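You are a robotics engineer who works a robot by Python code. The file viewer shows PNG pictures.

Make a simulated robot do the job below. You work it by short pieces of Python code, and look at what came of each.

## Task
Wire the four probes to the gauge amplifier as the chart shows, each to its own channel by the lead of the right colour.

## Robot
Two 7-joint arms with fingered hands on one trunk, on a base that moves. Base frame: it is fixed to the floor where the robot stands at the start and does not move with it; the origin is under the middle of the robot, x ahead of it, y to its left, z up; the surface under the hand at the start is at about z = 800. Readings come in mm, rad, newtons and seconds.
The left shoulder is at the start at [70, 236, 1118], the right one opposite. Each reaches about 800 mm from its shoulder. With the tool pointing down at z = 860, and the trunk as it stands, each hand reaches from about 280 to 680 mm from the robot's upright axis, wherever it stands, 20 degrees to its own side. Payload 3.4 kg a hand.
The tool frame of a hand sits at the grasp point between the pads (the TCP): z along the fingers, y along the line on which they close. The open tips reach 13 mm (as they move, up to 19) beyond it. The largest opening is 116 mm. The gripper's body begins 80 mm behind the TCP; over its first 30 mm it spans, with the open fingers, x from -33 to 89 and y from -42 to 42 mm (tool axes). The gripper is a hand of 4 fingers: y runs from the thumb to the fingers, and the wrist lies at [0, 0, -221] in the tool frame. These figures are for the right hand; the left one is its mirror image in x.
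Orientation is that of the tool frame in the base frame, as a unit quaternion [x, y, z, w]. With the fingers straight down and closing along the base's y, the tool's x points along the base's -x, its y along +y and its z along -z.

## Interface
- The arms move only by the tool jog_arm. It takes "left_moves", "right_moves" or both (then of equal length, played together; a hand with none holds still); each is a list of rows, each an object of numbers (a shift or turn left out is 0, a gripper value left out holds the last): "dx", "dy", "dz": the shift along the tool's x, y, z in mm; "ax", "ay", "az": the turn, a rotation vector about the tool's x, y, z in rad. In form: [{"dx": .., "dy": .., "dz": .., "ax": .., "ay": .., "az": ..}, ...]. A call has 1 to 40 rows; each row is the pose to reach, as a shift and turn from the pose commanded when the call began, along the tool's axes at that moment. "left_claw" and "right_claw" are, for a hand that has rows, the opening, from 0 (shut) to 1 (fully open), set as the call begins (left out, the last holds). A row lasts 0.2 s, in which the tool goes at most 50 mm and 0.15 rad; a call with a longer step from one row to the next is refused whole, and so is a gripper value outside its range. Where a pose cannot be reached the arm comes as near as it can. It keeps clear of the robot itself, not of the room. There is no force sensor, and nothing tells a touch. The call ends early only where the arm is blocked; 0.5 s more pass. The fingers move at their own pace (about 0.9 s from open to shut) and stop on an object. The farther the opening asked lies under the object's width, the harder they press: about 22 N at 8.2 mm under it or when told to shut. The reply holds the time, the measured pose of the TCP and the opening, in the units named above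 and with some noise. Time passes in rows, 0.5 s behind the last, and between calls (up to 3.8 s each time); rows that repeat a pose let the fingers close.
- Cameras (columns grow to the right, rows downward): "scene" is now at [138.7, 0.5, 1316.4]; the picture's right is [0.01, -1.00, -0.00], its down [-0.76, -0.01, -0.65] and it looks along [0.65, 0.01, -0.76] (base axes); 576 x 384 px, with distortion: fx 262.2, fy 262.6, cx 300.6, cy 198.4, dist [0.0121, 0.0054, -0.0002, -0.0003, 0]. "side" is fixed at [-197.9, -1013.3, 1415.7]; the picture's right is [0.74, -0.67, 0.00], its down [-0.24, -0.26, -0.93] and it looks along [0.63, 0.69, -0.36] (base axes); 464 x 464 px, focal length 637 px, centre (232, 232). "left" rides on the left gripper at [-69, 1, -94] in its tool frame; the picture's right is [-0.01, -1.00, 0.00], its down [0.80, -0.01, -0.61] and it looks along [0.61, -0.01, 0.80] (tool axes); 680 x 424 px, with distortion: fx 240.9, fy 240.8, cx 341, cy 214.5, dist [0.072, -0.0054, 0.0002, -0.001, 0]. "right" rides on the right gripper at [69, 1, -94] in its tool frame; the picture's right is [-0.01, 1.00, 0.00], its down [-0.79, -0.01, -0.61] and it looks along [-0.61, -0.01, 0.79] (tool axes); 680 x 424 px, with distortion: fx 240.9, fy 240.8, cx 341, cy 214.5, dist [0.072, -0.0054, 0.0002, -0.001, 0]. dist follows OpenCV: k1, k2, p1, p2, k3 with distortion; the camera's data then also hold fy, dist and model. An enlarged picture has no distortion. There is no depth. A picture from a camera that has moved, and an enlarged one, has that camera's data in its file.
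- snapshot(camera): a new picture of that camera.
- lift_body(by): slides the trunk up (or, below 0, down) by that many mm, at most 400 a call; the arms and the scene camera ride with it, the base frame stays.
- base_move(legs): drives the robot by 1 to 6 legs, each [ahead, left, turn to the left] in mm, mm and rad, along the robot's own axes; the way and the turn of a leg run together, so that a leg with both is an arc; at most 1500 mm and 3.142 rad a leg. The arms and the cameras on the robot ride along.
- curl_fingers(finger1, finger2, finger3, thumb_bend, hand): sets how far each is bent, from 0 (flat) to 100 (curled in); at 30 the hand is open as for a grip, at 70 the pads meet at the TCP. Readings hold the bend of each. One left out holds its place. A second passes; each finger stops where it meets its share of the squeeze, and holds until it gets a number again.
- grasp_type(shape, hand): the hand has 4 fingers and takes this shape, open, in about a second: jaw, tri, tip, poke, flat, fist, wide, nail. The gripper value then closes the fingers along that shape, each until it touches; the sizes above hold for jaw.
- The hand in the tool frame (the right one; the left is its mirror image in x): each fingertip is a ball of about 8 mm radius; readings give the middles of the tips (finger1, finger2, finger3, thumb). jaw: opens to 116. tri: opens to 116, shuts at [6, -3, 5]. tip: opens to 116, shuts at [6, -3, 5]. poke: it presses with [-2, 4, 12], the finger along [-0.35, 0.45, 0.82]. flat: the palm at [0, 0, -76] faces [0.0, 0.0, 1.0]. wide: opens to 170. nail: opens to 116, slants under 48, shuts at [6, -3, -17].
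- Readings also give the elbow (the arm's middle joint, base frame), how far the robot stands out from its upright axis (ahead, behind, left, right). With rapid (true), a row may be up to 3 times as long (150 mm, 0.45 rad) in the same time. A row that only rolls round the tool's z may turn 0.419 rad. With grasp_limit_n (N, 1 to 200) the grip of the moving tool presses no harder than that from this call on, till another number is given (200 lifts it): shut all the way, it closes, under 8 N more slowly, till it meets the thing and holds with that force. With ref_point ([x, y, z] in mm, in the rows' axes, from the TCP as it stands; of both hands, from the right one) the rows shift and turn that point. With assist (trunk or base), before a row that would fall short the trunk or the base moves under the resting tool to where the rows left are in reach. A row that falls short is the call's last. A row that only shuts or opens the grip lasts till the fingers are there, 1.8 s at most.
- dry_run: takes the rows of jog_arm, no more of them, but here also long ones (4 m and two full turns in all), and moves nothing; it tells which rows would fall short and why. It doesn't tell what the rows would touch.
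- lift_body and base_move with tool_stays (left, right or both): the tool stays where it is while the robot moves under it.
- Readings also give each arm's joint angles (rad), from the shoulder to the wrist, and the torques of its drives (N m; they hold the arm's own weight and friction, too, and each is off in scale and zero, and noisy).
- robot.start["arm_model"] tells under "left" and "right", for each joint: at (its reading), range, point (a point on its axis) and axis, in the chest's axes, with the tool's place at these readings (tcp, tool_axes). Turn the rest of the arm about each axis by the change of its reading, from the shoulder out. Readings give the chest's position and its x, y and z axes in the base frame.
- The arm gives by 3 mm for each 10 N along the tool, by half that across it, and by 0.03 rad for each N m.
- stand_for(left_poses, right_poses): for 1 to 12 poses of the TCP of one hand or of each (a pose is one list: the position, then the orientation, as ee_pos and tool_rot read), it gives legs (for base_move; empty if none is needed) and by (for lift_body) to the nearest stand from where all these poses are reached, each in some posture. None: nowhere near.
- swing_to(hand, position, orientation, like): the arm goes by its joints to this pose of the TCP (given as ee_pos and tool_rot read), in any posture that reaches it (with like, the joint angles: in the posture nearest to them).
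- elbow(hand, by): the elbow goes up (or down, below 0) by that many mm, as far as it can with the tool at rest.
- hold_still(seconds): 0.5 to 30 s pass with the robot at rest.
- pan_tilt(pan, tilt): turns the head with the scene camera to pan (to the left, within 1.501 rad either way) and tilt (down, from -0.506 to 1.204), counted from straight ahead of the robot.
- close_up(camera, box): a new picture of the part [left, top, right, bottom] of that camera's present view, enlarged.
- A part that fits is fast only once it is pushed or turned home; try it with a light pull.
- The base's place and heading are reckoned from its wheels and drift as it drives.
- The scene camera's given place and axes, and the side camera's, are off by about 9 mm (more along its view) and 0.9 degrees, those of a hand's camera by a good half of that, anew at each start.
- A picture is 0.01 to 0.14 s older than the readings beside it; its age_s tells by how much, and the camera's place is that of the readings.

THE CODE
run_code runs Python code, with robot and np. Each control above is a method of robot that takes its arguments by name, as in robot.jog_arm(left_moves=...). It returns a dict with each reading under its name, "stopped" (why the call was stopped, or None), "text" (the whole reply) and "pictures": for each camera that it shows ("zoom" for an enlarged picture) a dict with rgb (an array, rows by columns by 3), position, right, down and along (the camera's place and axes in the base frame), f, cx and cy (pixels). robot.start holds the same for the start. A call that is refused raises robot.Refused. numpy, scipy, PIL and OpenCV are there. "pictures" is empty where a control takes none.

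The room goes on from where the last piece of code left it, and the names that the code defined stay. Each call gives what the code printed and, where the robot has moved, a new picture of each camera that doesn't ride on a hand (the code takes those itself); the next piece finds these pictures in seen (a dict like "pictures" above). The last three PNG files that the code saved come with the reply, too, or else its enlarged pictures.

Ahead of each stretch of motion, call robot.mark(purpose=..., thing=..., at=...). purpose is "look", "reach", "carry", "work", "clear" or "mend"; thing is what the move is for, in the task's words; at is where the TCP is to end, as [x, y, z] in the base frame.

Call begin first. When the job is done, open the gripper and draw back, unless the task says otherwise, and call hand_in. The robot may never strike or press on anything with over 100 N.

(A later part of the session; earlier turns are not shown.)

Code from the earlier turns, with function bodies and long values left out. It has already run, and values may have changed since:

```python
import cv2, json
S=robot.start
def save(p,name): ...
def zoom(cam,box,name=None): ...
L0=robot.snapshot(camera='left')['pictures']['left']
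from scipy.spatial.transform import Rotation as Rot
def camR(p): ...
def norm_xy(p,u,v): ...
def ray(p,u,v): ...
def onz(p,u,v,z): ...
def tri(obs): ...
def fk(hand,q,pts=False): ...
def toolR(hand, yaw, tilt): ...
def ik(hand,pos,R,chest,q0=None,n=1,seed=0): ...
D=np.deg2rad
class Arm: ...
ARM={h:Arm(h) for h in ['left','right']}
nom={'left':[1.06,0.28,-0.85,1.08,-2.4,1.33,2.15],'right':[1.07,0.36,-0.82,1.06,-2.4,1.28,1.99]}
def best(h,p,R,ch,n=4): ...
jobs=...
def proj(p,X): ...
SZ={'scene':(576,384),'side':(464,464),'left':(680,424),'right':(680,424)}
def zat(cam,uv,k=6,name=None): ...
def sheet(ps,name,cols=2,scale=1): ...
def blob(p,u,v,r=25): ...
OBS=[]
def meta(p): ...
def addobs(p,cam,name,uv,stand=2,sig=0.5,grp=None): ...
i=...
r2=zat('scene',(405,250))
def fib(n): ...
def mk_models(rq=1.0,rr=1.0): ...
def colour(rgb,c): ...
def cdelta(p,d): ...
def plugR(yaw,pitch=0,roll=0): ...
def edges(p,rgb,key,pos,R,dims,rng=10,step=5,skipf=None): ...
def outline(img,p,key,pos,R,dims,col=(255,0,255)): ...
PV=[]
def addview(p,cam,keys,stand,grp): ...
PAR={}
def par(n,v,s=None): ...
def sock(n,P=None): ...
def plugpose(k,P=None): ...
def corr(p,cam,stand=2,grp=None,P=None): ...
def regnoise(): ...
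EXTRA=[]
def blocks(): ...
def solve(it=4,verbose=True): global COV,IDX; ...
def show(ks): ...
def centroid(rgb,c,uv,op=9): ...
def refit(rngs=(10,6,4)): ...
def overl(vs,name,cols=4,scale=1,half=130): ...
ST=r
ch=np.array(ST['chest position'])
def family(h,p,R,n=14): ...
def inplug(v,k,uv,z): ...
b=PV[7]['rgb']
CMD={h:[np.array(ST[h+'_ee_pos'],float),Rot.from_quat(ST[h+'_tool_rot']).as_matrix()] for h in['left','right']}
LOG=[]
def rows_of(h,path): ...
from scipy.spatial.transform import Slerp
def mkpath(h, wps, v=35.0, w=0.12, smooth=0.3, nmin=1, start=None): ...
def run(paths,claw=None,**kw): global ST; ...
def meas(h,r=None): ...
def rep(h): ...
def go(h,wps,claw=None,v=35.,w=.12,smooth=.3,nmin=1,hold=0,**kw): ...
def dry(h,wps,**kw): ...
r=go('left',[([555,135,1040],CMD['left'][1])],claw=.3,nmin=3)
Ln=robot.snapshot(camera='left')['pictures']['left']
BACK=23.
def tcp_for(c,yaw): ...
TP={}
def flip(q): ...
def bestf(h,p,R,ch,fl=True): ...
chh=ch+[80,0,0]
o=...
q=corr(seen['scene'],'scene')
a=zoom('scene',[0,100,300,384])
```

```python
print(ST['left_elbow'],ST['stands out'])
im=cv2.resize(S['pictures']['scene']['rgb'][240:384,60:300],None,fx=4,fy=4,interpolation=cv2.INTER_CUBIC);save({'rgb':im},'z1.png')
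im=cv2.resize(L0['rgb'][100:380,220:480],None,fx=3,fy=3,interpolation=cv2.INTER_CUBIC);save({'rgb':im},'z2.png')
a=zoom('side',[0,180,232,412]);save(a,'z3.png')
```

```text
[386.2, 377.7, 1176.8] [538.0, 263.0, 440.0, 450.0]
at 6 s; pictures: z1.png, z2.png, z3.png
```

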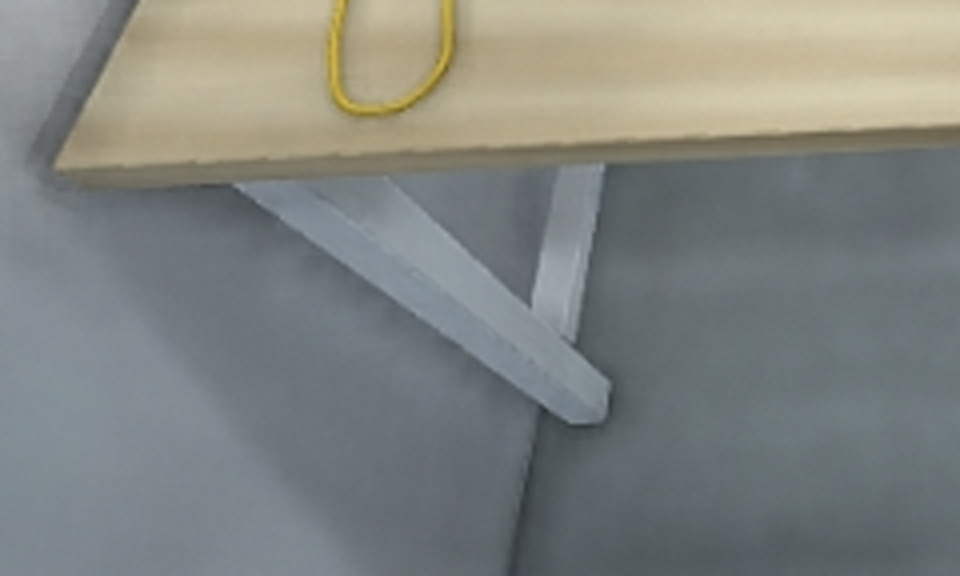

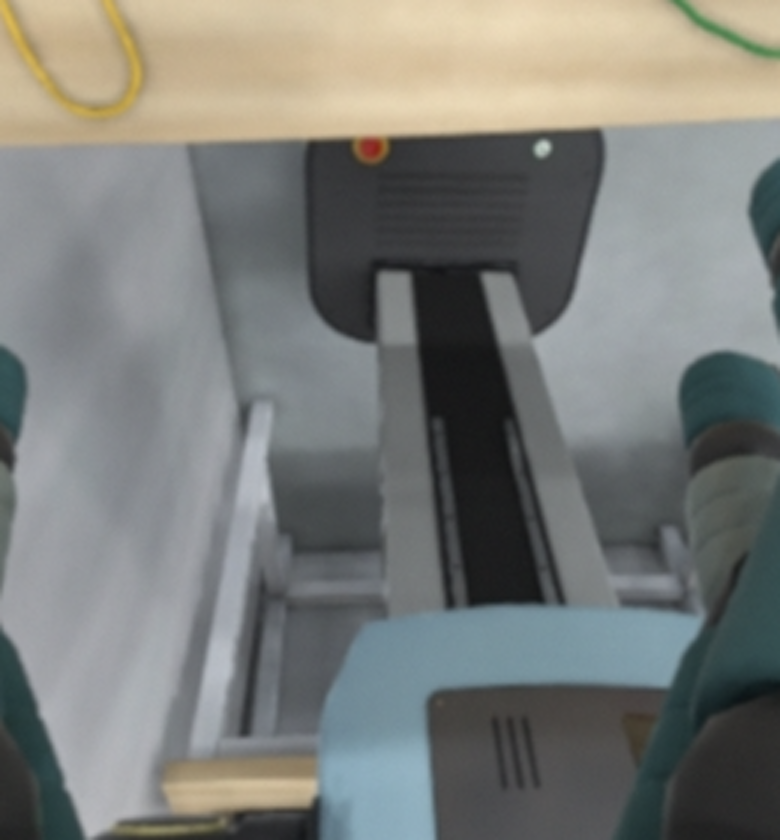

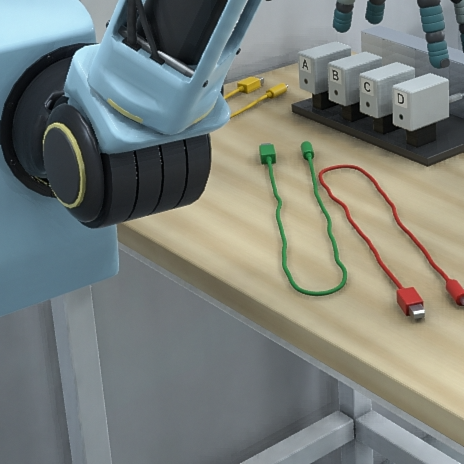

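```python
q=corr(S['pictures']['scene'],'scene',1)
for uv in [(510,572),(538,415),(578,335),(603,175)]: print('scene',onz(q,60+uv[0]/4,240+uv[1]/4,0))
q=corr(L0,'left',1)
for uv in [(188,147),(215,290),(238,400)]: print('left',onz(q,220+uv[0]/3,100+uv[1]/3,0))
for uv in [(307,180),(604,170)]: print('base',onz(q,220+uv[0]/3,100+uv[1]/3,200))
qs=corr(seen['side'],'side')
for y in (-130,-150):
    for uv in [(59,180+137),(0,180+158)]:
        o,d=ray(qs,*uv);print('chest low corner',o+d*(y-o[1])/d[1])
```

```text
scene [252.86 448.2    0.  ]
scene [392.46 457.85   0.  ]
scene [473.6  433.86   0.  ]
scene [660.77 447.59   0.  ]
left [ 27.19 439.6    0.  ]
left [-272.61  425.63    0.  ]
left [-570.65  405.41    0.  ]
base [ 61.58 217.69 200.  ]
base [  83.05 -231.67  200.  ]
chest low corner [ 216.39 -130.    906.92]
chest low corner [ 114.62 -130.    907.24]
chest low corner [ 206.94 -150.    918.43]
chest low corner [ 107.45 -150.    918.74]
at 6 s; pictures: none, as the robot has not moved
```

```python
def wall(x): return 437+.057*x
def bestS(h,p,R,st,z=1058,q0=None):
    Rb=plugR(st[2]);pl=Rb.T@(np.array(p,float)-[st[0],st[1],z]);o=[]
    for qq in ([q0] if q0 is not None else [[1.5,.5,-1.5,1.3,-1.6,1.6,2.4],[1.5,.5,-1.5,1.3,-1.6,1.6,.8]]):
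        e,q=ARM[h].ik(pl,Rb.T@R,qq,mid=.15,it=40);mg=np.minimum(q-ARM[h].rg[:,0],ARM[h].rg[:,1]-q).min()
        o.append((round(e,0),-mg,q,Rb@ARM[h].fk(q)[2][3]+[st[0],st[1],z]))
    o.sort(key=lambda a:a[:2]);return o[0]
S1=(200,-72,.30)
for k in ['gr','C','gq','4','br','D','bq','2']:
    o=bestS('right',TP[k][0],toolR('right',TP[k][1],0),S1);print(k,o[0],round(-o[1],2),o[2],o[3].round(0))
S2=(195,-130,0)
for k in ['rq','3','rr','A','yr','B','yq','1']:
    o=bestS('left',TP[k][0],toolR('left',TP[k][1],0),S2);print(k,o[0],round(-o[1],2),o[2],o[3].round(0))
def asnow(p,R,st):
    Rb=plugR(st[2]);return list(Rb.T@(np.array(p,float)-[st[0],st[1],0])+[112.5,0,0])+list(Rot.from_matrix(Rb.T@R).as_quat())
print(robot.stand_for(right_poses=[[float(x) for x in asnow(TP[k][0],toolR('right',TP[k][1],0),S1)] for k in ['gr','C','gq','4','br','D','bq','2']])['text'])
print(robot.stand_for(left_poses=[[float(x) for x in asnow(TP[k][0],toolR('left',TP[k][1],0),S2)] for k in ['rq','3','rr','A','yr','B','yq','1']])['text'])
```

```text
gr 0.0 0.33 [ 1.58 -0.07 -1.67  1.19 -1.52  1.48  2.08] [ 578. -151. 1060.]
C 0.0 0.11 [ 1.7  -0.08 -1.69  1.01 -1.39  1.53  2.89] [ 575. -149. 1090.]
gq 0.0 0.23 [ 1.59 -0.17 -1.67  1.19 -1.52  1.48  2.17] [ 566. -129. 1060.]
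4 0.0 0.37 [ 1.57  1.33 -1.49  2.05 -1.53  1.64  2.53] [ 499. -498. 1061.]
br 0.0 0.49 [ 1.38  1.47 -1.44  1.72 -1.6   1.52  2.05] [ 468. -518. 1051.]
D 0.0 0.04 [ 1.75  0.16 -1.73  1.33 -1.37  1.49  2.96] [ 598. -213. 1103.]
bq 0.0 0.5 [ 1.35  1.52 -1.42  1.63 -1.59  1.51  1.9 ] [ 455. -525. 1054.]
2 0.0 0.22 [ 1.68  1.   -1.63  1.98 -1.5   1.58  2.79] [ 560. -433. 1077.]
rq 0.0 0.51 [ 1.67  0.17 -1.72  2.01 -1.53  1.41  1.46] [ 536.  124. 1082.]
3 0.0 0.22 [ 1.72 -0.06 -1.7   1.11 -1.38  1.52  2.78] [ 531.   63. 1094.]
rr 0.0 0.52 [ 1.65  0.12 -1.71  1.81 -1.52  1.43  1.31] [ 537.  111. 1077.]
A 0.0 0.37 [ 1.58  1.29 -1.51  1.71 -1.56  1.64  2.05] [ 365.  361. 1061.]
yr 0.0 0.48 [ 1.48  1.2  -1.52  1.25 -1.59  1.53  1.93] [ 388.  351. 1048.]
B 0.0 0.38 [ 1.62  1.19 -1.55  1.79 -1.54  1.63  2.22] [ 390.  350. 1065.]
yq 0.0 0.48 [ 1.46  1.24 -1.5   1.15 -1.59  1.53  1.81] [ 378.  355. 1048.]
1 0.0 0.21 [ 1.75  0.33 -1.72  1.51 -1.39  1.49  2.79] [ 527.  167. 1102.]
legs: [[75.0, 75.0, 0.0]]
by: 0.0
legs: [[75.0, 0.0, 0.0]]
by: 0.0
at 6 s; pictures: scene, side
```

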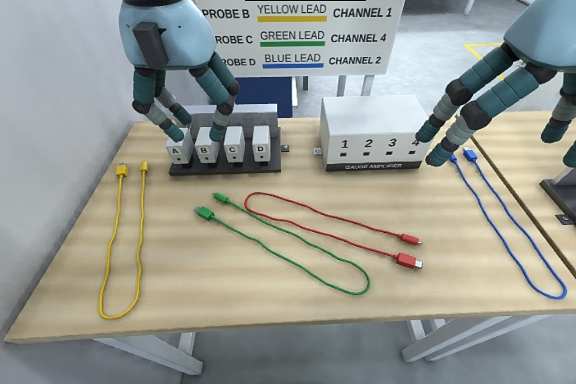

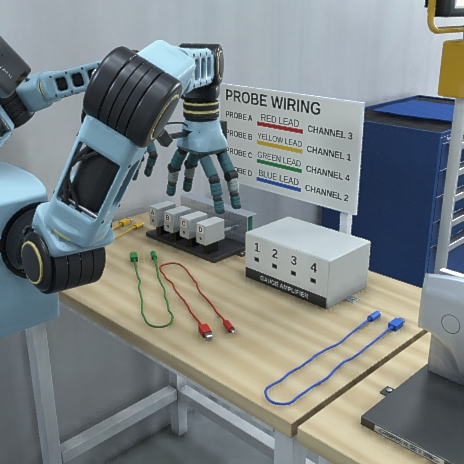

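```python
def chk(h,k,st):
    r=robot.stand_for(**{h+'_poses':[[float(x) for x in asnow(TP[k][0],toolR(h,TP[k][1],0),st)]]});return r['text'].replace('\n',' ')
for k in ['gr','C','gq','4','br','D','bq','2']: print('R',k,chk('right',k,S1))
for k in ['rq','3','rr','A','yr','B','yq','1']: print('L',k,chk('left',k,S2))
for k in ['C','gq']:
    a=asnow(TP[k][0],toolR('right',TP[k][1],0),S1);dry('right',[(a[:3],Rot.from_quat(a[3:]).as_matrix())])
for k in ['3']:
    a=asnow(TP[k][0],toolR('left',TP[k][1],0),S2);b=asnow(TP['rq'][0],toolR('left',TP['rq'][1],0),S2)
    dry('left',[(x[:3],Rot.from_quat(x[3:]).as_matrix()) for x in (b,a)])
```

```text
R gr legs: [[0.0, 75.0, 0.0]] by: 0.0
R C legs: [[75.0, 75.0, 0.0]] by: 0.0
R gq legs: [[0.0, 75.0, 0.0]] by: 0.0
R 4 legs: [] by: 0.0
R br legs: [] by: 0.0
R D legs: [[75.0, 0.0, 0.0]] by: 0.0
R bq legs: [] by: 0.0
R 2 legs: [] by: 0.0
L rq legs: [] by: 0.0
L 3 legs: [[75.0, 0.0, 0.0]] by: 0.0
L rr legs: [] by: 0.0
L A legs: [] by: 0.0
L yr legs: [[75.0, 0.0, 0.0]] by: 0.0
L B legs: [] by: 0.0
L yq legs: [[75.0, 0.0, 0.0]] by: 0.0
L 1 legs: [] by: 0.0
right hand would fall short: row 1 (row 1: joint 1, 2 at its end (1 is at the shoulder); short by 223.0 mm and 0.14 rad; the last pose is in reach with the trunk moved by -50.0 mm; with assist the robot looks for a place from which the rows are in reach)
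right fingertips at the last pose, as now bent (base frame): [[611.0, 140.0, 856.0], [648.0, 130.0, 856.0], [616.0, 2.0, 856.0], [580.0, 11.0, 856.0]]
right hand would fall short: row 1 (row 1: joint 1, 2 at its end (1 is at the shoulder); short by 263.0 mm and 0.471 rad; the last pose is in reach with the trunk moved by 50.0 mm; with assist the robot looks for a place from which the rows are in reach)
right fingertips at the last pose, as now bent (base frame): [[477.0, 163.0, 808.0], [505.0, 189.0, 808.0], [595.0, 92.0, 808.0], [567.0, 67.0, 808.0]]
left hand would fall short: row 2 (row 2: joint 7 at its end (1 is at the shoulder); short by 19.0 mm and 0.401 rad; another posture of the arm reaches the last pose; with assist the robot looks for a place from which the rows are in reach)
left fingertips at the last pose, as now bent (base frame): [[579.0, -100.0, 857.0], [616.0, -98.0, 857.0], [614.0, -48.0, 857.0], [576.0, -50.0, 858.0]]
at 6 s; pictures: scene, side
```

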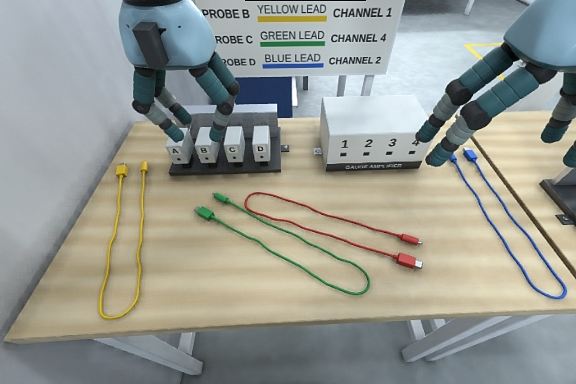

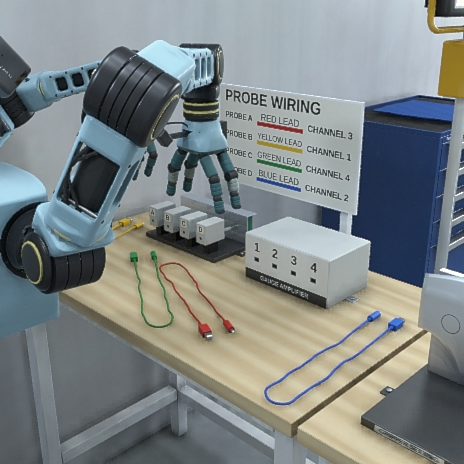

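```python
def swivel(h,q):
    T,R,P,A=ARM[h].fk(q);s,e,w=P[1],P[3],P[5];u=(w-s)/np.linalg.norm(w-s);d=(e-s)-u*((e-s)@u)
    o=np.cross([0,0,1],u);o/=np.linalg.norm(o);up=np.cross(u,o)
    if h=='right':o=-o
    return np.degrees(np.arctan2(d@up,d@o)),np.linalg.norm(d)
print(swivel('left',S['left_joint angles']),swivel('left',ST['left_joint angles']))
def track(h,q,path,st,z=1058):
    Rb=plugR(st[2]);out=[]
    for p,R in path:
        e,q=ARM[h].ik(Rb.T@(np.array(p,float)-[st[0],st[1],z]),Rb.T@R,q);out.append((e,q,Rb@ARM[h].fk(q)[2][3]+[st[0],st[1],z]))
    return out
S1=(195,-25,.18)
for tgt in ([672,215,1040],[660,230,1060],[680,230,1020]):
    o=track('left',ST['left_joint angles'],mkpath('left',[(tgt,toolR('left',D(-120),0))]),(112.5,0,0))
    e=o[-1][2]-[112.5,0,0];ew=plugR(S1[2])@e+[S1[0],S1[1],0];tw=plugR(S1[2])@(np.array(tgt)-[112.5,0,0])+[S1[0],S1[1],0]
    print(tgt,[round(a[2][1]) for a in o],o[-1][1],swivel('left',o[-1][1]),'world elbow',ew,'tcp',tw)
for k in ['gr','C','gq','4']:
    o=bestS('right',TP[k][0],toolR('right',TP[k][1],0),S1);print(k,o[0],round(-o[1],2),o[2],o[3].round(0))
```

```text
(np.float64(-2.3793778104911056), np.float64(166.978708475449)) (np.float64(7.968869650207492), np.float64(191.57255519560823))
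[672, 215, 1040] [374, 373, 372, 370, 368, 364, 360, 355, 350, 344, 339] [ 2.06  0.48 -1.76  1.01 -1.23  1.84  0.01] (np.float64(10.497430629907294), np.float64(114.12791865885971)) world elbow [ 424.91  361.18 1172.81] tcp [ 706.97  286.69 1040.  ]
[660, 230, 1060] [375, 375, 375, 374, 373, 370, 367, 364, 359, 355, 350] [ 2.1   0.53 -1.75  1.04 -1.22  1.88  0.  ] (np.float64(9.194677624074085), np.float64(117.93836067633495)) world elbow [ 413.91  370.47 1179.98] tcp [ 692.48  299.3  1060.  ]
[680, 230, 1020] [375, 375, 375, 374, 372, 370, 366, 362, 357, 351, 346] [ 2.02  0.51 -1.77  1.01 -1.25  1.8  -0.03] (np.float64(10.195203968274985), np.float64(114.34827828767243)) world elbow [ 424.88  368.5  1163.2 ] tcp [ 712.15  302.88 1020.  ]
gr 0.0 0.33 [ 1.59 -0.07 -1.68  1.25 -1.51  1.48  2.02] [ 561. -149. 1062.]
C 0.0 0.17 [ 1.71 -0.1  -1.69  1.05 -1.38  1.52  2.83] [ 557. -143. 1092.]
gq 0.0 0.25 [ 1.6  -0.15 -1.68  1.28 -1.51  1.47  2.13] [ 553. -128. 1063.]
4 0.0 0.38 [ 1.61  1.23 -1.54  1.91 -1.54  1.63  2.38] [ 465. -468. 1064.]
at 6 s; pictures: none, as the robot has not moved
```

```python
robot.mark(purpose='clear',thing='left hand, out of the way of the green lead',at=[705,295,1040])
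r=go('left',[([672,223,1040],toolR('left',D(-120),0))]);print(r['left_elbow'],r['stands out'])
if r['stands out'][2]<425:
    robot.mark(purpose='reach',thing='green lead, round plug',at=[611,151,900])
    th=.18;dw=np.array([195-112.5,-25-0.]);al=plugR(-th/2)[:2,:2]@dw
    r=robot.base_move(legs=[[float(al[0]),float(al[1]),th]]);ST=r;print(r['text'])
```

```text
left t 8.7 pos [ 671.3  225.  1041.5] err [-0.7  2.   1.5] rot err mrad [-1.73 -1.    1.76] w 35.0 
  tips [[-19.1, 24.8, 5.3], [18.5, 24.3, 5.0], [19.0, -24.9, 4.8], [-19.1, -25.4, 3.3]] bend [58.0, 58.0, 58.0, 57.0] 
  q [2.07, 0.524, -1.763, 1.049, -1.225, 1.836, 0.01] tq [13.73, -1.67, 3.92, -0.94, -0.05, 0.03, -0.11] chest z 1059.7
[403.5, 350.4, 1174.1] [628.0, 263.0, 417.0, 449.0]
time_s: 10.2
left_ee_pos: [703.5, 300.1, 1038.7]
left_tool_rot: [-0.581, 0.814, 0.0, -0.001]
left_gripper_width: 35.0
left_shape: tip
left_bend: [58.0, 58.0, 58.0, 57.0]
left_fingertips: [[-19.1, 24.8, 5.3], [18.5, 24.3, 5.0], [19.0, -24.9, 4.8], [-19.1, -25.4, 3.3]]
left_joint angles: [2.068, 0.52, -1.765, 1.044, -1.227, 1.834, 0.009]
left_joint torques: [14.29, -1.52, 4.13, -1.38, 0.1, 0.12, -0.07]
left_elbow: [417.9, 372.2, 1177.6]
right_ee_pos: [585.9, -151.4, 1077.3]
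right_tool_rot: [-0.092, 0.996, 0.001, -0.002]
right_gripper_width: 115.9
right_shape: jaw
right_bend: [30.0, 30.0, 30.0, 30.0]
right_fingertips: [[18.2, 65.9, 4.9], [-18.4, 65.7, 5.4], [-19.3, -65.9, 5.2], [18.6, -66.3, 4.5]]
right_joint angles: [-0.065, 2.557, 0.571, 1.925, -0.522, 1.511, 2.234]
right_joint torques: [6.18, 1.86, 3.36, -4.29, 0.08, 0.15, 0.08]
right_elbow: [368.6, -375.7, 1294.2]
trunk travel left (down, up): [-565.0, 375.0]
robot x, y, heading: [193.2, -23.2, 0.183]
stands out: [630.0, 263.0, 416.0, 450.0]
chest position: [197.5, -22.7, 1058.9]
chest axes: [[0.9828, 0.1847, -0.0043], [-0.1847, 0.9828, 0.0003], [0.0042, 0.0005, 1.0]]
head pan, tilt: [0.009, 0.866]
at 10 s; pictures: scene, side
```

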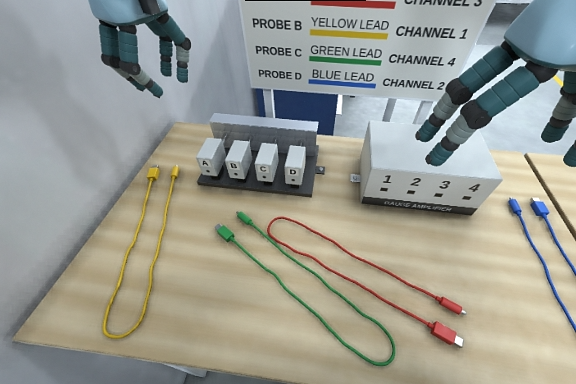

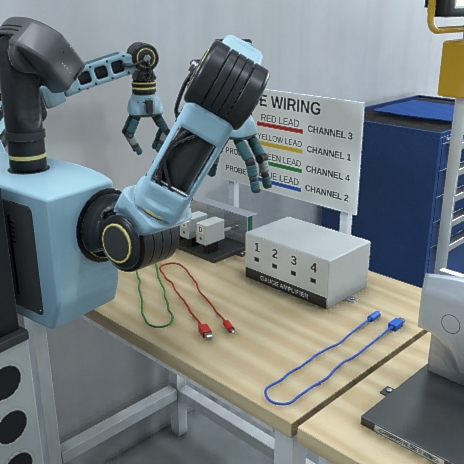

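```python
STAND=3;par('st3',np.zeros(3),[3,3,.005])
def corr(p,cam,stand=2,grp=None,P=None):
    P=P or PAR;d=P[cam].copy()
    if grp and 'n'+grp in P: d=d+P['n'+grp]
    q=cdelta(p,d)
    if stand!=2 and cam!='side':
        s=P['st%d'%stand];Rz=plugR(s[2]);q['position']=Rz@q['position']+[s[0],s[1],0]
        for k in('right','down','along'):q[k]=Rz@q[k]
    return q
def w2r(p,R):
    s=PAR['st%d'%STAND];Rz=plugR(s[2]);return Rz.T@(np.array(p,float)-[s[0],s[1],0]),Rz.T@R
def r2w(p,R,stand=None,P=None):
    s=(P or PAR)['st%d'%(stand or STAND)];Rz=plugR(s[2]);return Rz@np.array(p,float)+[s[0],s[1],0],Rz@R
def blocks():
    B=[]
    for o in OBS:
        def f(P,o=o): return (proj(corr(o['p'],o['cam'],o['stand'],o['grp'],P),sock(o['name'],P))-o['uv'])/o['sig']
        B.append((f,[o['cam'],'n%s'%o['grp'],'st%d'%o['stand'],'probe' if o['name'] in 'ABCD' else 'amp']))
    for v in PV:
        for k in v['keys']:
            if v.get('E',{}).get(k) is not None:
                def f(P,v=v,k=k):
                    A,Bm,n,m=v['E'][k];pos,R=plugpose(k,P)
                    return ((np.atleast_2d(proj(corr(v['p'],v['cam'],v['stand'],v['grp'],P),(A@P['dims']+Bm)@R.T+pos))-m)*n).sum(1)/v.get('sig',1.5)
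            elif k in v.get('C',{}):
                def f(P,v=v,k=k): return (proj(corr(v['p'],v['cam'],v['stand'],v['grp'],P),plugpose(k,P)[0])-v['C'][k])/3
            else: continue
            B.append((f,[v['cam'],'n%s'%v['grp'],'st%d'%v['stand'],'zt','dims','P'+k]))
    return B+EXTRA
GN=[10]
def newgrp(cam): GN[0]+=1;return cam+str(GN[0])
def pxmm(q,X): return q['f']/((np.array(X)-q['position'])@q['along'])
def inview(cam,q,X,m=8):
    W,H=SZ[cam];c=(np.array(X)-q['position'])@camR(q)
    if c[2]<30 or np.hypot(*c[:2])/c[2]>1.7: return None
    uv=proj(q,X);return uv if m<uv[0]<W-m and m<uv[1]<H-m else None
def seesock(cam,n,full,grp,add=True,k=6):
    q=corr(full,cam,STAND,grp);uv=inview(cam,q,sock(n))
    if uv is None: return None
    z=zat(cam,uv,k);qz=corr(z,cam,STAND,grp);u=proj(qz,sock(n));s=pxmm(qz,sock(n))
    b=blob(z,*u,r=int(s*(9 if n in'ABCD' else 13)))
    nrm=np.array([np.cos(PAR['amp'][3]),np.sin(PAR['amp'][3]),0]);t=np.cross([0,0,1],nrm)
    J=np.c_[proj(qz,sock(n)+t)-u,proj(qz,sock(n)+[0,0,1])-u]
    im=z['rgb'].copy();cv2.drawMarker(im,tuple(int(round(x)) for x in u),(0,255,0),0,8,1);ok=False
    if b is not None:
        area=b[1]/abs(np.linalg.det(J));off=np.linalg.solve(J,b[0]-u);ok=(not b[2]) and (28<area<42 if n in'ABCD' else 105<area<140)
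        print(' ',cam,n,'area %.1f'%area,'off (left,up)',off,'OK' if ok else 'rejected');cv2.drawMarker(im,tuple(int(round(x)) for x in b[0]),(255,0,0),1,8,1)
        if ok and add: addobs(z,cam,n,b[0],stand=STAND,grp=grp,sig=max(.5,.08*s))
    u=u.astype(int);return im[max(0,u[1]-70):u[1]+70,max(0,u[0]-100):u[0]+100]
def seeplug(cam,k,full,grp):
    q=corr(full,cam,STAND,grp);pos=plugpose(k)[0];uv=inview(cam,q,pos)
    if uv is None: return None
    kk=float(np.clip(SZ[cam][1]/(pxmm(q,pos)*48),1.5,6));z=zat(cam,uv,kk);addview(z,cam,[k],STAND,grp);v=PV[-1]
    s=pxmm(corr(z,cam,STAND,grp),pos);v['sig']=max(1.5,.35*s);v['step']=max(6,2*s);v['s']=s;return v
def look(cam,socks='',plugs=()):
    full=robot.snapshot(camera=cam)['pictures'][cam];grp=newgrp(cam)
    ims=[seesock(cam,n,full,grp) for n in socks];vs=[seeplug(cam,k,full,grp) for k in plugs]
    return full,[i for i in ims if i is not None],[v for v in vs if v is not None]
def refit(mm=(3,1.5,1)):
    for m in mm:
        for v in PV:
            if v.get('frozen'): continue
            q=corr(v['p'],v['cam'],v['stand'],v['grp']);v['E']={k:edges(q,v['rgb'],k,*plugpose(k),PAR['dims'],rng=max(4,int(m*v.get('s',3))),step=v.get('step',6)) for k in v['keys']}
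        solve(2)
    for v in PV: v['frozen']=True
for v in PV: v['frozen']=True
f1,i1,v1=look('scene','ABCD1234',['gr','gq','rr','rq','br','bq','yr','yq'])
f2,i2,v2=look('right','ABCD1234',['rr','rq'])
f3,i3,v3=look('left','',[])
sheet(i1+i2,'z1.png',cols=6);sheet([f2,f3],'z2.png')
```

```text
scene A area 34.0 off (left,up) [0.12 0.22] OK
  scene B area 34.0 off (left,up) [0.22 0.13] OK
  scene C area 33.0 off (left,up) [0.22 0.04] OK
  scene D area 32.6 off (left,up) [0.26 0.24] OK
  scene 1 area 119.1 off (left,up) [0.49 0.1 ] OK
  scene 2 area 118.5 off (left,up) [0.73 0.07] OK
  scene 3 area 119.3 off (left,up) [0.76 0.08] OK
  scene 4 area 120.0 off (left,up) [ 0.84 -0.02] OK
  right A area 32.8 off (left,up) [-2.27 -0.83] OK
  right B area 104.8 off (left,up) [ 13.24 -13.59] rejected
  right C area 270.8 off (left,up) [-6.36  9.77] rejected
  right D area 29.9 off (left,up) [-1.35 11.41] rejected
  right 1 area 117.3 off (left,up) [-1.28 -1.81] OK
  right 2 area 116.7 off (left,up) [-1.31 -1.73] OK
  right 3 area 117.1 off (left,up) [-1.4  -2.01] OK
  right 4 area 117.4 off (left,up) [-1.52 -2.14] OK
at 10 s; pictures: z1.png, z2.png
```

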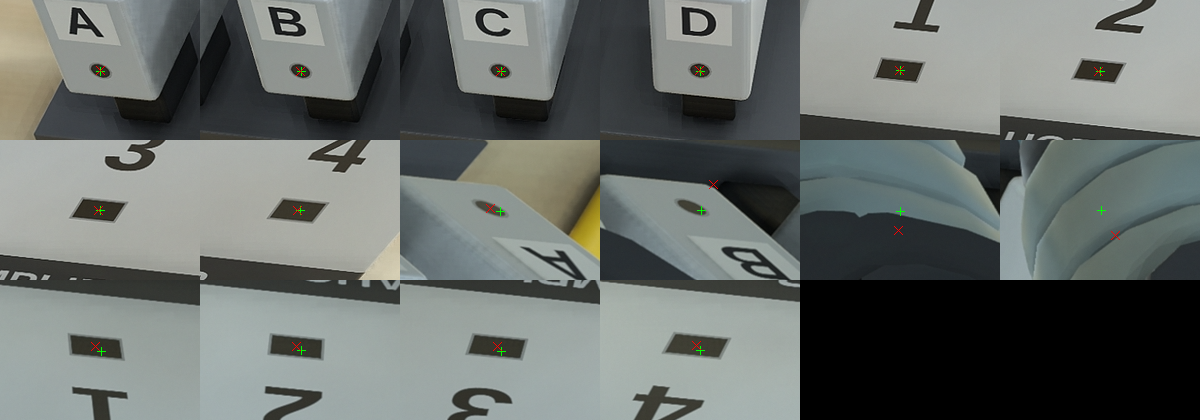

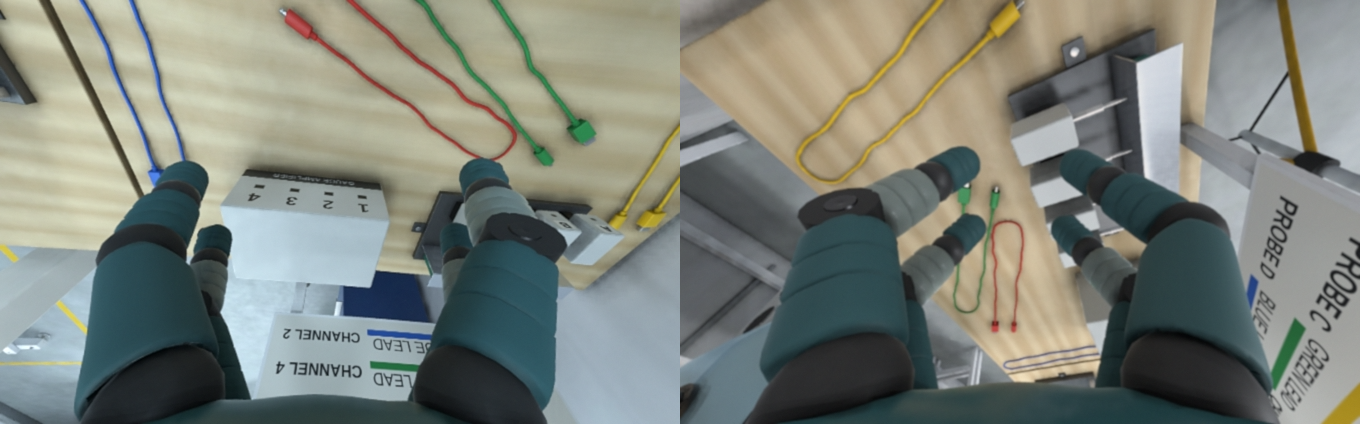

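```python
PV[:]=[v for v in PV if not(v['cam']=='right' and v['stand']==3 and v['keys']==['rq'])]
g=[o['grp'] for o in OBS if o['cam']=='right'][-1]
v2=[v for v in v2 if any(v is u for u in PV)]+[seeplug('right',k,f2,g) for k in ['gr','gq','yr','yq']]
f3,i3,v3=look('left','',['yr','gr','rr','rq'])
refit();show(['scene','side','left','right','st3','zt','dims','probe','amp','Pgr','Pgq'])
overl(v1+v2+v3,'z1.png',cols=6,half=120)
for k in PAR:
    if k[0]=='n':print(k,PAR[k][:3],PAR[k][3:]*1000)
```

```text
chi 0.19667797609540377 1985
chi 0.1460177516192207 2031
chi 0.1391092531998158 2064
scene [ 1.76   -0.1172 12.7283 -0.0143  0.0077 -0.0023] +- [1.3    1.6856 2.2444 0.0009 0.0015 0.0018]
side [ -0.4391   1.0429 -12.5285  -0.0014  -0.0005   0.0019] +- [3.2135 2.2848 5.3291 0.0005 0.0021 0.0009]
left [ 1.5277  1.1831 -0.3888 -0.      0.0094 -0.0061] +- [0.981  1.6271 1.9536 0.0016 0.0019 0.0022]
right [ 2.3052 -1.6459 -3.7002  0.0041 -0.0093 -0.001 ] +- [1.6419 1.6514 2.1267 0.0013 0.0016 0.002 ]
st3 [-0.9282  0.6597  0.0003] +- [0.5172 0.5806 0.0007]
zt [800.5642] +- [2.4377]
dims [29.7129 17.7083 13.5709 30.0272 13.8243] +- [0.1191 0.0726 0.0771 0.1273 0.0571]
probe [693.457  175.3475 855.7661   0.0573  60.2509] +- [1.1167 0.9828 2.3756 0.0024 0.219 ]
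amp [ 713.5396 -175.5911  855.6976    0.057    52.2723] +- [1.3484 1.6757 2.3731 0.0024 0.187 ]
Pgr [619.3731 170.4848   1.0505] +- [1.0056 0.9247 0.0037]
Pgq [577.3962 194.2971   1.0516] +- [0.9754 0.9016 0.0035]
nscene0 [-0.07  0.    0.1 ] [-0.1  -0.22 -0.02]
nright0 [-0.14 -0.22  0.09] [ 1.82 -1.28 -0.43]
nscene1 [-0.13  0.04 -0.01] [-0.06 -0.26 -0.1 ]
nright1 [-0.26 -0.11  0.38] [ 0.14 -0.08  0.7 ]
nleft1 [-0.04 -0.07  0.09] [ 0.63 -0.43  0.64]
nscene11 [ 0.21 -0.05 -0.08] [0.1  0.51 0.11]
nright12 [ 0.44  0.3  -0.49] [-1.59  0.52 -0.36]
nleft14 [ 0.07  0.09 -0.1 ] [-0.63  1.28 -1.19]
at 10 s; pictures: z1.png
```

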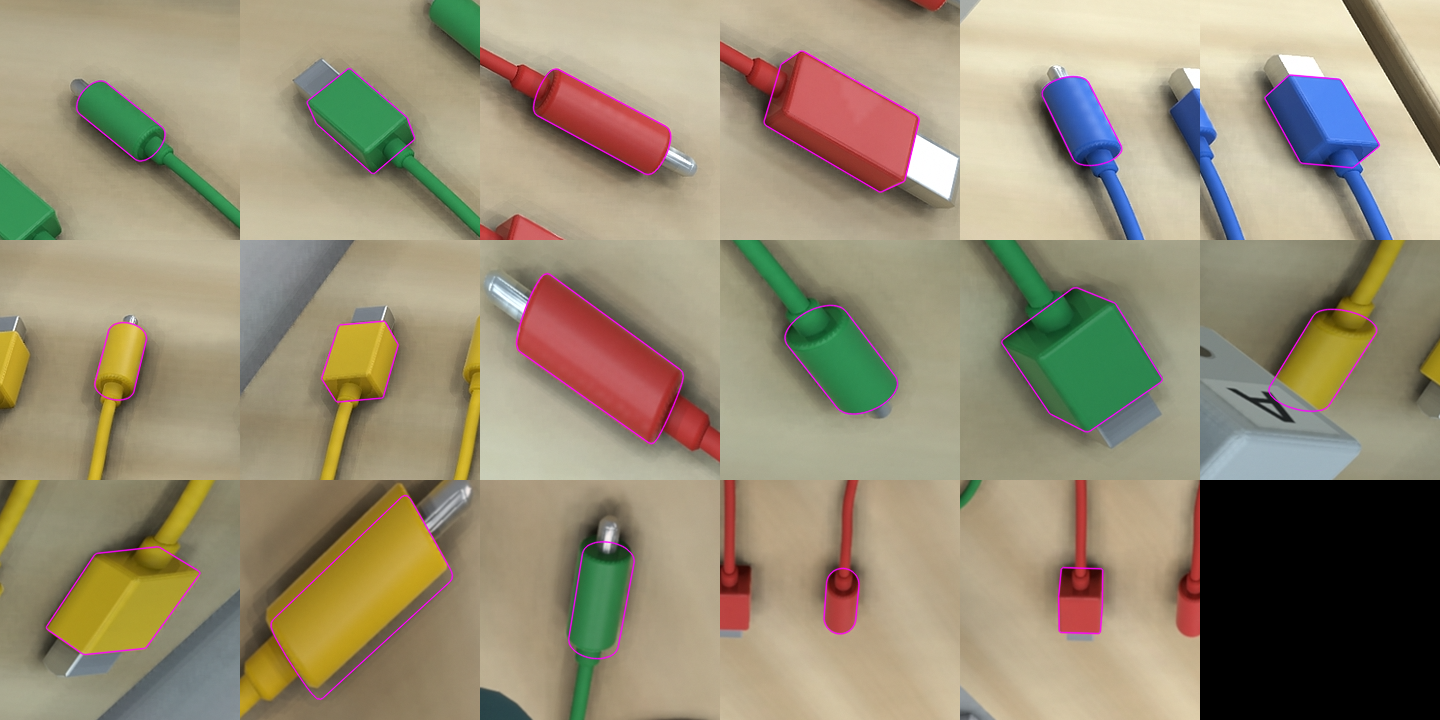

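```python
def tcpw(c,yaw,back=None): 
    b=BACK if back is None else back
    return np.array([c[0]-b*np.cos(yaw),c[1]-b*np.sin(yaw),c[2]+6])
SN=(197.5,-22.7,.1858)
tg=np.array([570,85,985.]);Rg=toolR('right',D(50),0)
o=bestS('right',tg,Rg,SN);print(o)
q0=np.array(ST['right_joint angles']);Rb=plugR(SN[2])
for t in np.linspace(0,1,9):
    T,R,P,A=ARM['right'].fk(q0+(o[2]-q0)*t);print(round(t,2),(Rb@T+[SN[0],SN[1],1058]).round(0),(Rb@R[:,2]).round(2),(Rb@P[3]+[SN[0],SN[1],1058]).round(0))
```

```text
(np.float64(0.0), np.float64(-0.44393038244821126), array([ 2.1 ,  0.18, -1.67,  1.59, -1.05,  1.56,  2.27]), array([ 545.11, -218.63, 1194.43]))
0.0 [ 583. -152. 1079.] [ 0.  0. -1.] [ 371. -371. 1293.]
0.12 [ 610. -232. 1111.] [ 0.11  0.27 -0.95] [ 335. -446. 1240.]
0.25 [ 627. -278. 1102.] [ 0.16  0.52 -0.84] [ 332. -495. 1165.]
0.38 [ 648. -269. 1073.] [ 0.1   0.71 -0.7 ] [ 365. -509. 1091.]
0.5 [ 664. -204. 1053.] [-0.05  0.8  -0.6 ] [ 427. -489. 1043.]
0.62 [ 658. -108. 1047.] [-0.23  0.76 -0.6 ] [ 496. -441. 1035.]
0.75 [ 625.  -11. 1041.] [-0.34  0.6  -0.73] [ 549. -373. 1069.]
0.88 [ 584.   57. 1018.] [-0.27  0.32 -0.91] [ 568. -295. 1129.]
1.0 [570.  85. 985.] [ 0.  0. -1.] [ 545. -219. 1194.]
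at 10 s; pictures: none, as the robot has not moved
```

```python
robot.mark(purpose='reach',thing='green lead, round plug',at=[608,151,813])
r=robot.swing_to(hand='right',position=[float(x) for x in tg],orientation=[float(x) for x in Rot.from_matrix(Rg).as_quat()],like=[float(x) for x in o[2]]);ST=r;LOG.append(r)
CMD['right']=[tg.copy(),Rg.copy()];rep('right');print(r['stopped'],r['right_elbow'],r['left_ee_pos'],r['robot x, y, heading'])
f,i,v=look('right','ABCD',['gr','gq']);save(f,'z1.png');sheet(i,'z2.png',cols=4)
print(meta(f))
```

```text
Traceback (most recent call last):
  File "code26", line 3, in <module>
    r=robot.swing_to(hand='right',position=[float(x) for x in tg],orientation=[float(x) for x in Rot.from_matrix(Rg).as_quat()],like=[float(x) for x in o[2]]);ST=r;LOG.append(r)
Refused: it found no way there; nothing moved
at 10 s; pictures: scene, side
```

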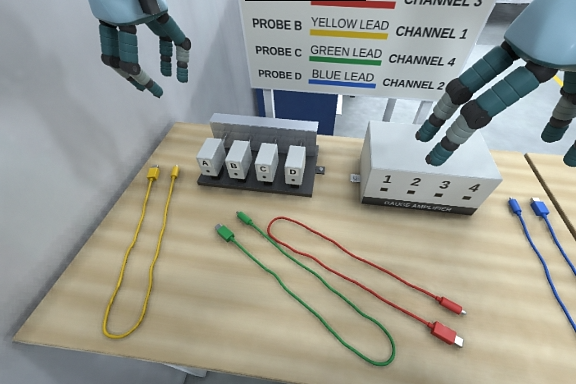

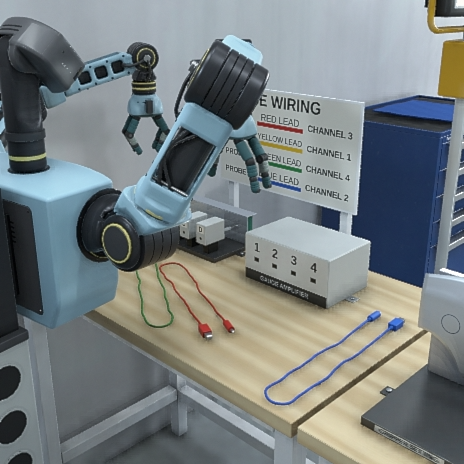

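```python
def swingdev(h,q0,q1):
    T=np.array([ARM[h].fk(q0+(q1-q0)*t)[0] for t in np.linspace(0,1,21)]);L=np.linspace(T[0],T[-1],21)
    return np.linalg.norm(T-L,axis=1).max().round(0),(T[:,2].min()+1058).round(0)
for t_,y_ in [([570,85,985],50),([570,0,980],40),([570,-40,980],35),([580,-80,980],30),([600,-120,990],25)]:
    for qi in ([1.5,.5,-1.5,1.3,-1.6,1.6,2.4],[1.2,.5,-1.1,1.3,-1.6,1.6,2.4]):
        Rg=toolR('right',D(y_),0);e,q=ARM['right'].ik(Rb.T@(np.array(t_,float)-[SN[0],SN[1],1058]),Rb.T@Rg,qi)
        print(t_,round(e,1),q,swingdev('right',q0,q),swivel('right',q))
```

```text
[570, 85, 985] 0.0 [ 1.76  0.15 -1.31  1.59 -1.37  1.85  2.38] (np.float64(237.0), np.float64(985.0)) (np.float64(-2.665387194076571), np.float64(185.52305471535217))
[570, 85, 985] 0.0 [ 1.61  0.1  -1.16  1.59 -1.51  1.99  2.4 ] (np.float64(245.0), np.float64(979.0)) (np.float64(-14.4780100733581), np.float64(185.52327646412004))
[570, 0, 980] 0.0 [ 1.74  0.46 -1.29  1.89 -1.3   1.85  2.55] (np.float64(193.0), np.float64(980.0)) (np.float64(-3.201707857092929), np.float64(216.20828465814168))
[570, 0, 980] 0.0 [ 1.58  0.41 -1.13  1.89 -1.41  1.99  2.58] (np.float64(199.0), np.float64(979.0)) (np.float64(-13.567531696798957), np.float64(216.20806106281256))
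[570, -40, 980] 0.0 [ 1.74  0.61 -1.28  2.   -1.27  1.86  2.6 ] (np.float64(177.0), np.float64(980.0)) (np.float64(-3.5693005094221992), np.float64(226.09385513103882))
[570, -40, 980] 0.0 [ 1.58  0.55 -1.11  2.   -1.36  1.99  2.64] (np.float64(181.0), np.float64(979.0)) (np.float64(-13.145060298926332), np.float64(226.09371423985556))
[580, -80, 980] 0.0 [ 1.74  0.75 -1.28  2.06 -1.26  1.87  2.6 ] (np.float64(166.0), np.float64(980.0)) (np.float64(-4.338869185376322), np.float64(231.03680853254986))
[580, -80, 980] 0.0 [ 1.57  0.7  -1.1   2.06 -1.33  1.99  2.64] (np.float64(168.0), np.float64(979.0)) (np.float64(-12.947870180105667), np.float64(231.03689950647328))
[600, -120, 990] 0.0 [ 1.76  0.88 -1.27  2.04 -1.25  1.91  2.55] (np.float64(161.0), np.float64(989.0)) (np.float64(-5.824275332793326), np.float64(229.49330264304913))
[600, -120, 990] 0.0 [ 1.62  0.84 -1.12  2.04 -1.3   1.99  2.58] (np.float64(161.0), np.float64(987.0)) (np.float64(-11.868539206724407), np.float64(229.49474786378858))
at 10 s; pictures: none, as the robot has not moved
```

```python
tg=np.array([570,-40,985.]);Rg=toolR('right',D(35),0)
e,q=ARM['right'].ik(Rb.T@(tg-[SN[0],SN[1],1058]),Rb.T@Rg,[1.8,.6,-1.45,2.,-1.2,1.7,2.55]);print(e,q,swingdev('right',q0,q))
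robot.mark(purpose='reach',thing='green lead, round plug',at=[608,151,813])
r=robot.swing_to(hand='right',position=[float(x) for x in tg],orientation=[float(x) for x in Rot.from_matrix(Rg).as_quat()],like=[float(x) for x in q]);ST=r;LOG.append(r)
CMD['right']=[tg.copy(),Rg.copy()];rep('right');print(r['stopped'],r['right_elbow'],r['left_ee_pos'],r['robot x, y, heading'])
f,i,v=look('right','ABCD1',['gr','gq']);save(f,'z1.png');sheet(i,'z2.png',cols=5)
print(meta(f))
for k in ['gr','gq']:
    p,R=plugpose(k);y=PAR['P'+k][2];dry('right',[w2r(tcpw(p,y)+[0,0,60],toolR('right',y,0)),w2r(tcpw(p,y),toolR('right',y,0)),w2r(TP['C'][0]-[30,0,0],toolR('right',.057,0)),w2r(TP['C'][0],toolR('right',.057,0))])
```

```text
0.01495410302042092 [ 1.88  0.63 -1.41  1.99 -1.19  1.77  2.57] (np.float64(173.0), np.float64(985.0))
right t 14.2 pos [570.3 -38.9 985.6] err [0.3 1.1 0.6] rot err mrad [ 3.21  3.11 -3.42] w 115.9 
  tips [[18.2, 65.9, 4.9], [-18.4, 65.7, 5.4], [-19.3, -65.9, 5.2], [18.6, -66.3, 4.5]] bend [30.0, 30.0, 30.0, 30.0] 
  q [1.874, 0.628, -1.401, 1.993, -1.197, 1.773, 2.571] tq [10.3, -0.71, 6.03, -1.49, 0.08, 0.08, 0.08] chest z 1059.2
None [551.6, -337.9, 1135.3] [702.5, 299.4, 1040.6] [193.3, -23.3, 0.183]
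  right A area 1.6 off (left,up) [ 3.81 -4.22] rejected
  right B area 27.9 off (left,up) [-0.9   1.79] rejected
  right C area 31.5 off (left,up) [-0.65  1.8 ] OK
  right D area 32.7 off (left,up) [-0.51  1.92] OK
  right 1 area 119.0 off (left,up) [0.13 1.99] OK
{'position': array([ 513.9,  -79.5, 1080. ]), 'right': array([-0.56,  0.83,  0.  ]), 'down': array([0.66, 0.45, 0.61]), 'along': array([ 0.5 ,  0.35, -0.79]), 'f': 240.9, 'cx': 341.0, 'cy': 214.5, 'fy': 240.8, 'dist': array([ 0.07, -0.01,  0.  , -0.  ,  0.  ]), 'model': 'radial', 'age_s': 0.049}
every row is in reach
right fingertips at the last pose, as now bent (base frame): [[638.0, 208.0, 856.0], [676.0, 210.0, 856.0], [684.0, 78.0, 856.0], [646.0, 76.0, 856.0]]
every row is in reach
right fingertips at the last pose, as now bent (base frame): [[638.0, 208.0, 856.0], [676.0, 210.0, 856.0], [684.0, 78.0, 856.0], [646.0, 76.0, 856.0]]
at 14 s; pictures: scene, side, z1.png, z2.png
```

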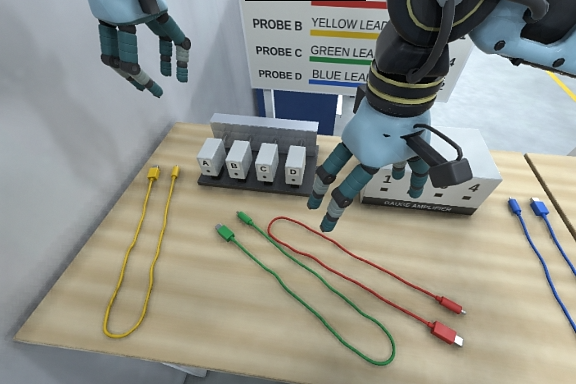

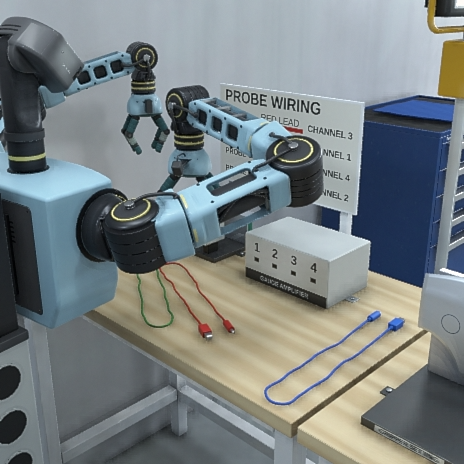

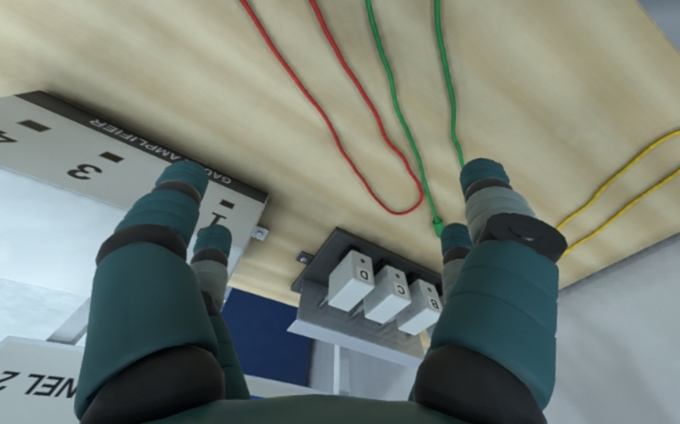

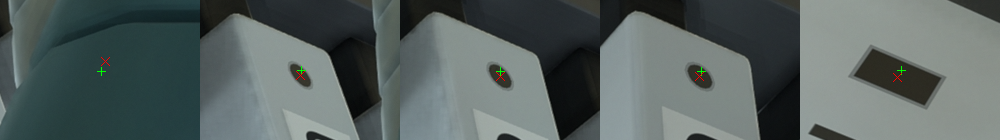

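```python
PV[:]=[u for u in PV if not any(u is w for w in v)]
g=OBS[-1]['grp']
for n in '34': seesock('right',n,f,g)
# re-seed views that had caught on a wrong edge
def seed(vs):
    for v in vs:
        q=corr(v['p'],v['cam'],v['stand'],v['grp']);v['C']={};v['E']={};v['frozen']=False
        for k in v['keys']:
            c=centroid(v['rgb'],k[0],proj(q,plugpose(k)[0]),op=int(4.3*v.get('s',3)))
            if c is not None:v['C'][k]=c
    solve(2)
seed(v3);refit();show(['scene','left','right','st3','zt','dims','probe','amp','Pgr'])
p,R=plugpose('gr');y=PAR['Pgr'][2]
r=go('right',[w2r(tcpw(p,y)+[-25,-45,100],toolR('right',y-.08,0)),w2r(tcpw(p,y)+[0,0,45],toolR('right',y,0))],claw=.215)
f,i,v=look('right','ABC',['gr','gq']);save(f,'z1.png');sheet(i,'z2.png',cols=5)
ft=zoom('right',[227,120,454,262]);save(ft,'z3.png')
```

```text
right 3 area 119.0 off (left,up) [0.59 2.07] OK
  right 4 area 119.8 off (left,up) [0.82 2.06] rejected
chi 0.1373086915854369 2005
chi 0.14227572635119437 2138
chi 0.13368963396895733 2137
chi 0.13354286853469807 2137
scene [ 0.6872  0.4323 13.5032 -0.0147  0.0068 -0.0036] +- [1.028  1.6127 1.9595 0.0009 0.0013 0.0015]
left [ 0.697   3.3252  0.9142  0.0034  0.0094 -0.007 ] +- [0.9298 1.5826 1.9241 0.0015 0.0018 0.002 ]
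right [ 3.9021 -2.2106 -2.862   0.0049 -0.0081 -0.002 ] +- [1.1277 1.5441 1.9424 0.0012 0.0014 0.0017]
st3 [-0.8975  0.8399  0.0001] +- [0.49   0.5499 0.0007]
zt [800.5027] +- [2.3297]
dims [29.6522 17.6801 13.5316 29.962  13.7832] +- [0.0942 0.0583 0.0696 0.1015 0.0449]
probe [692.108  176.5253 855.5589   0.0589  60.1019] +- [1.0296 0.9273 2.2985 0.0021 0.1584]
amp [ 712.6856 -173.5921  855.4899    0.0585   52.154 ] +- [1.1645 1.2467 2.2966 0.002  0.1318]
Pgr [618.2085 171.5858   1.052 ] +- [0.9332 0.8646 0.0034]
right t 16.4 pos [606.1 153.5 858.2] err [-1.61  2.77 -0.19] rot err mrad [-4.74  4.18 -0.25] w 24.4 
  tips [[19.3, 20.3, 4.8], [-19.5, 20.3, 5.2], [-18.9, -21.3, 5.8], [19.4, -19.6, 4.9]] bend [62.0, 61.0, 61.0, 62.0] 
  q [1.658, -0.056, -1.602, 1.288, -1.475, 1.562, 2.049] tq [11.84, 0.62, 5.93, -0.29, -0.07, 0.01, 0.08] chest z 1058.8
  right A area 33.7 off (left,up) [0.33 1.82] OK
  right B area 33.9 off (left,up) [0.51 1.79] OK
  right C area 11.2 off (left,up) [  2.6  -11.67] rejected
at 16 s; pictures: scene, side, z1.png, z2.png, z3.png
```

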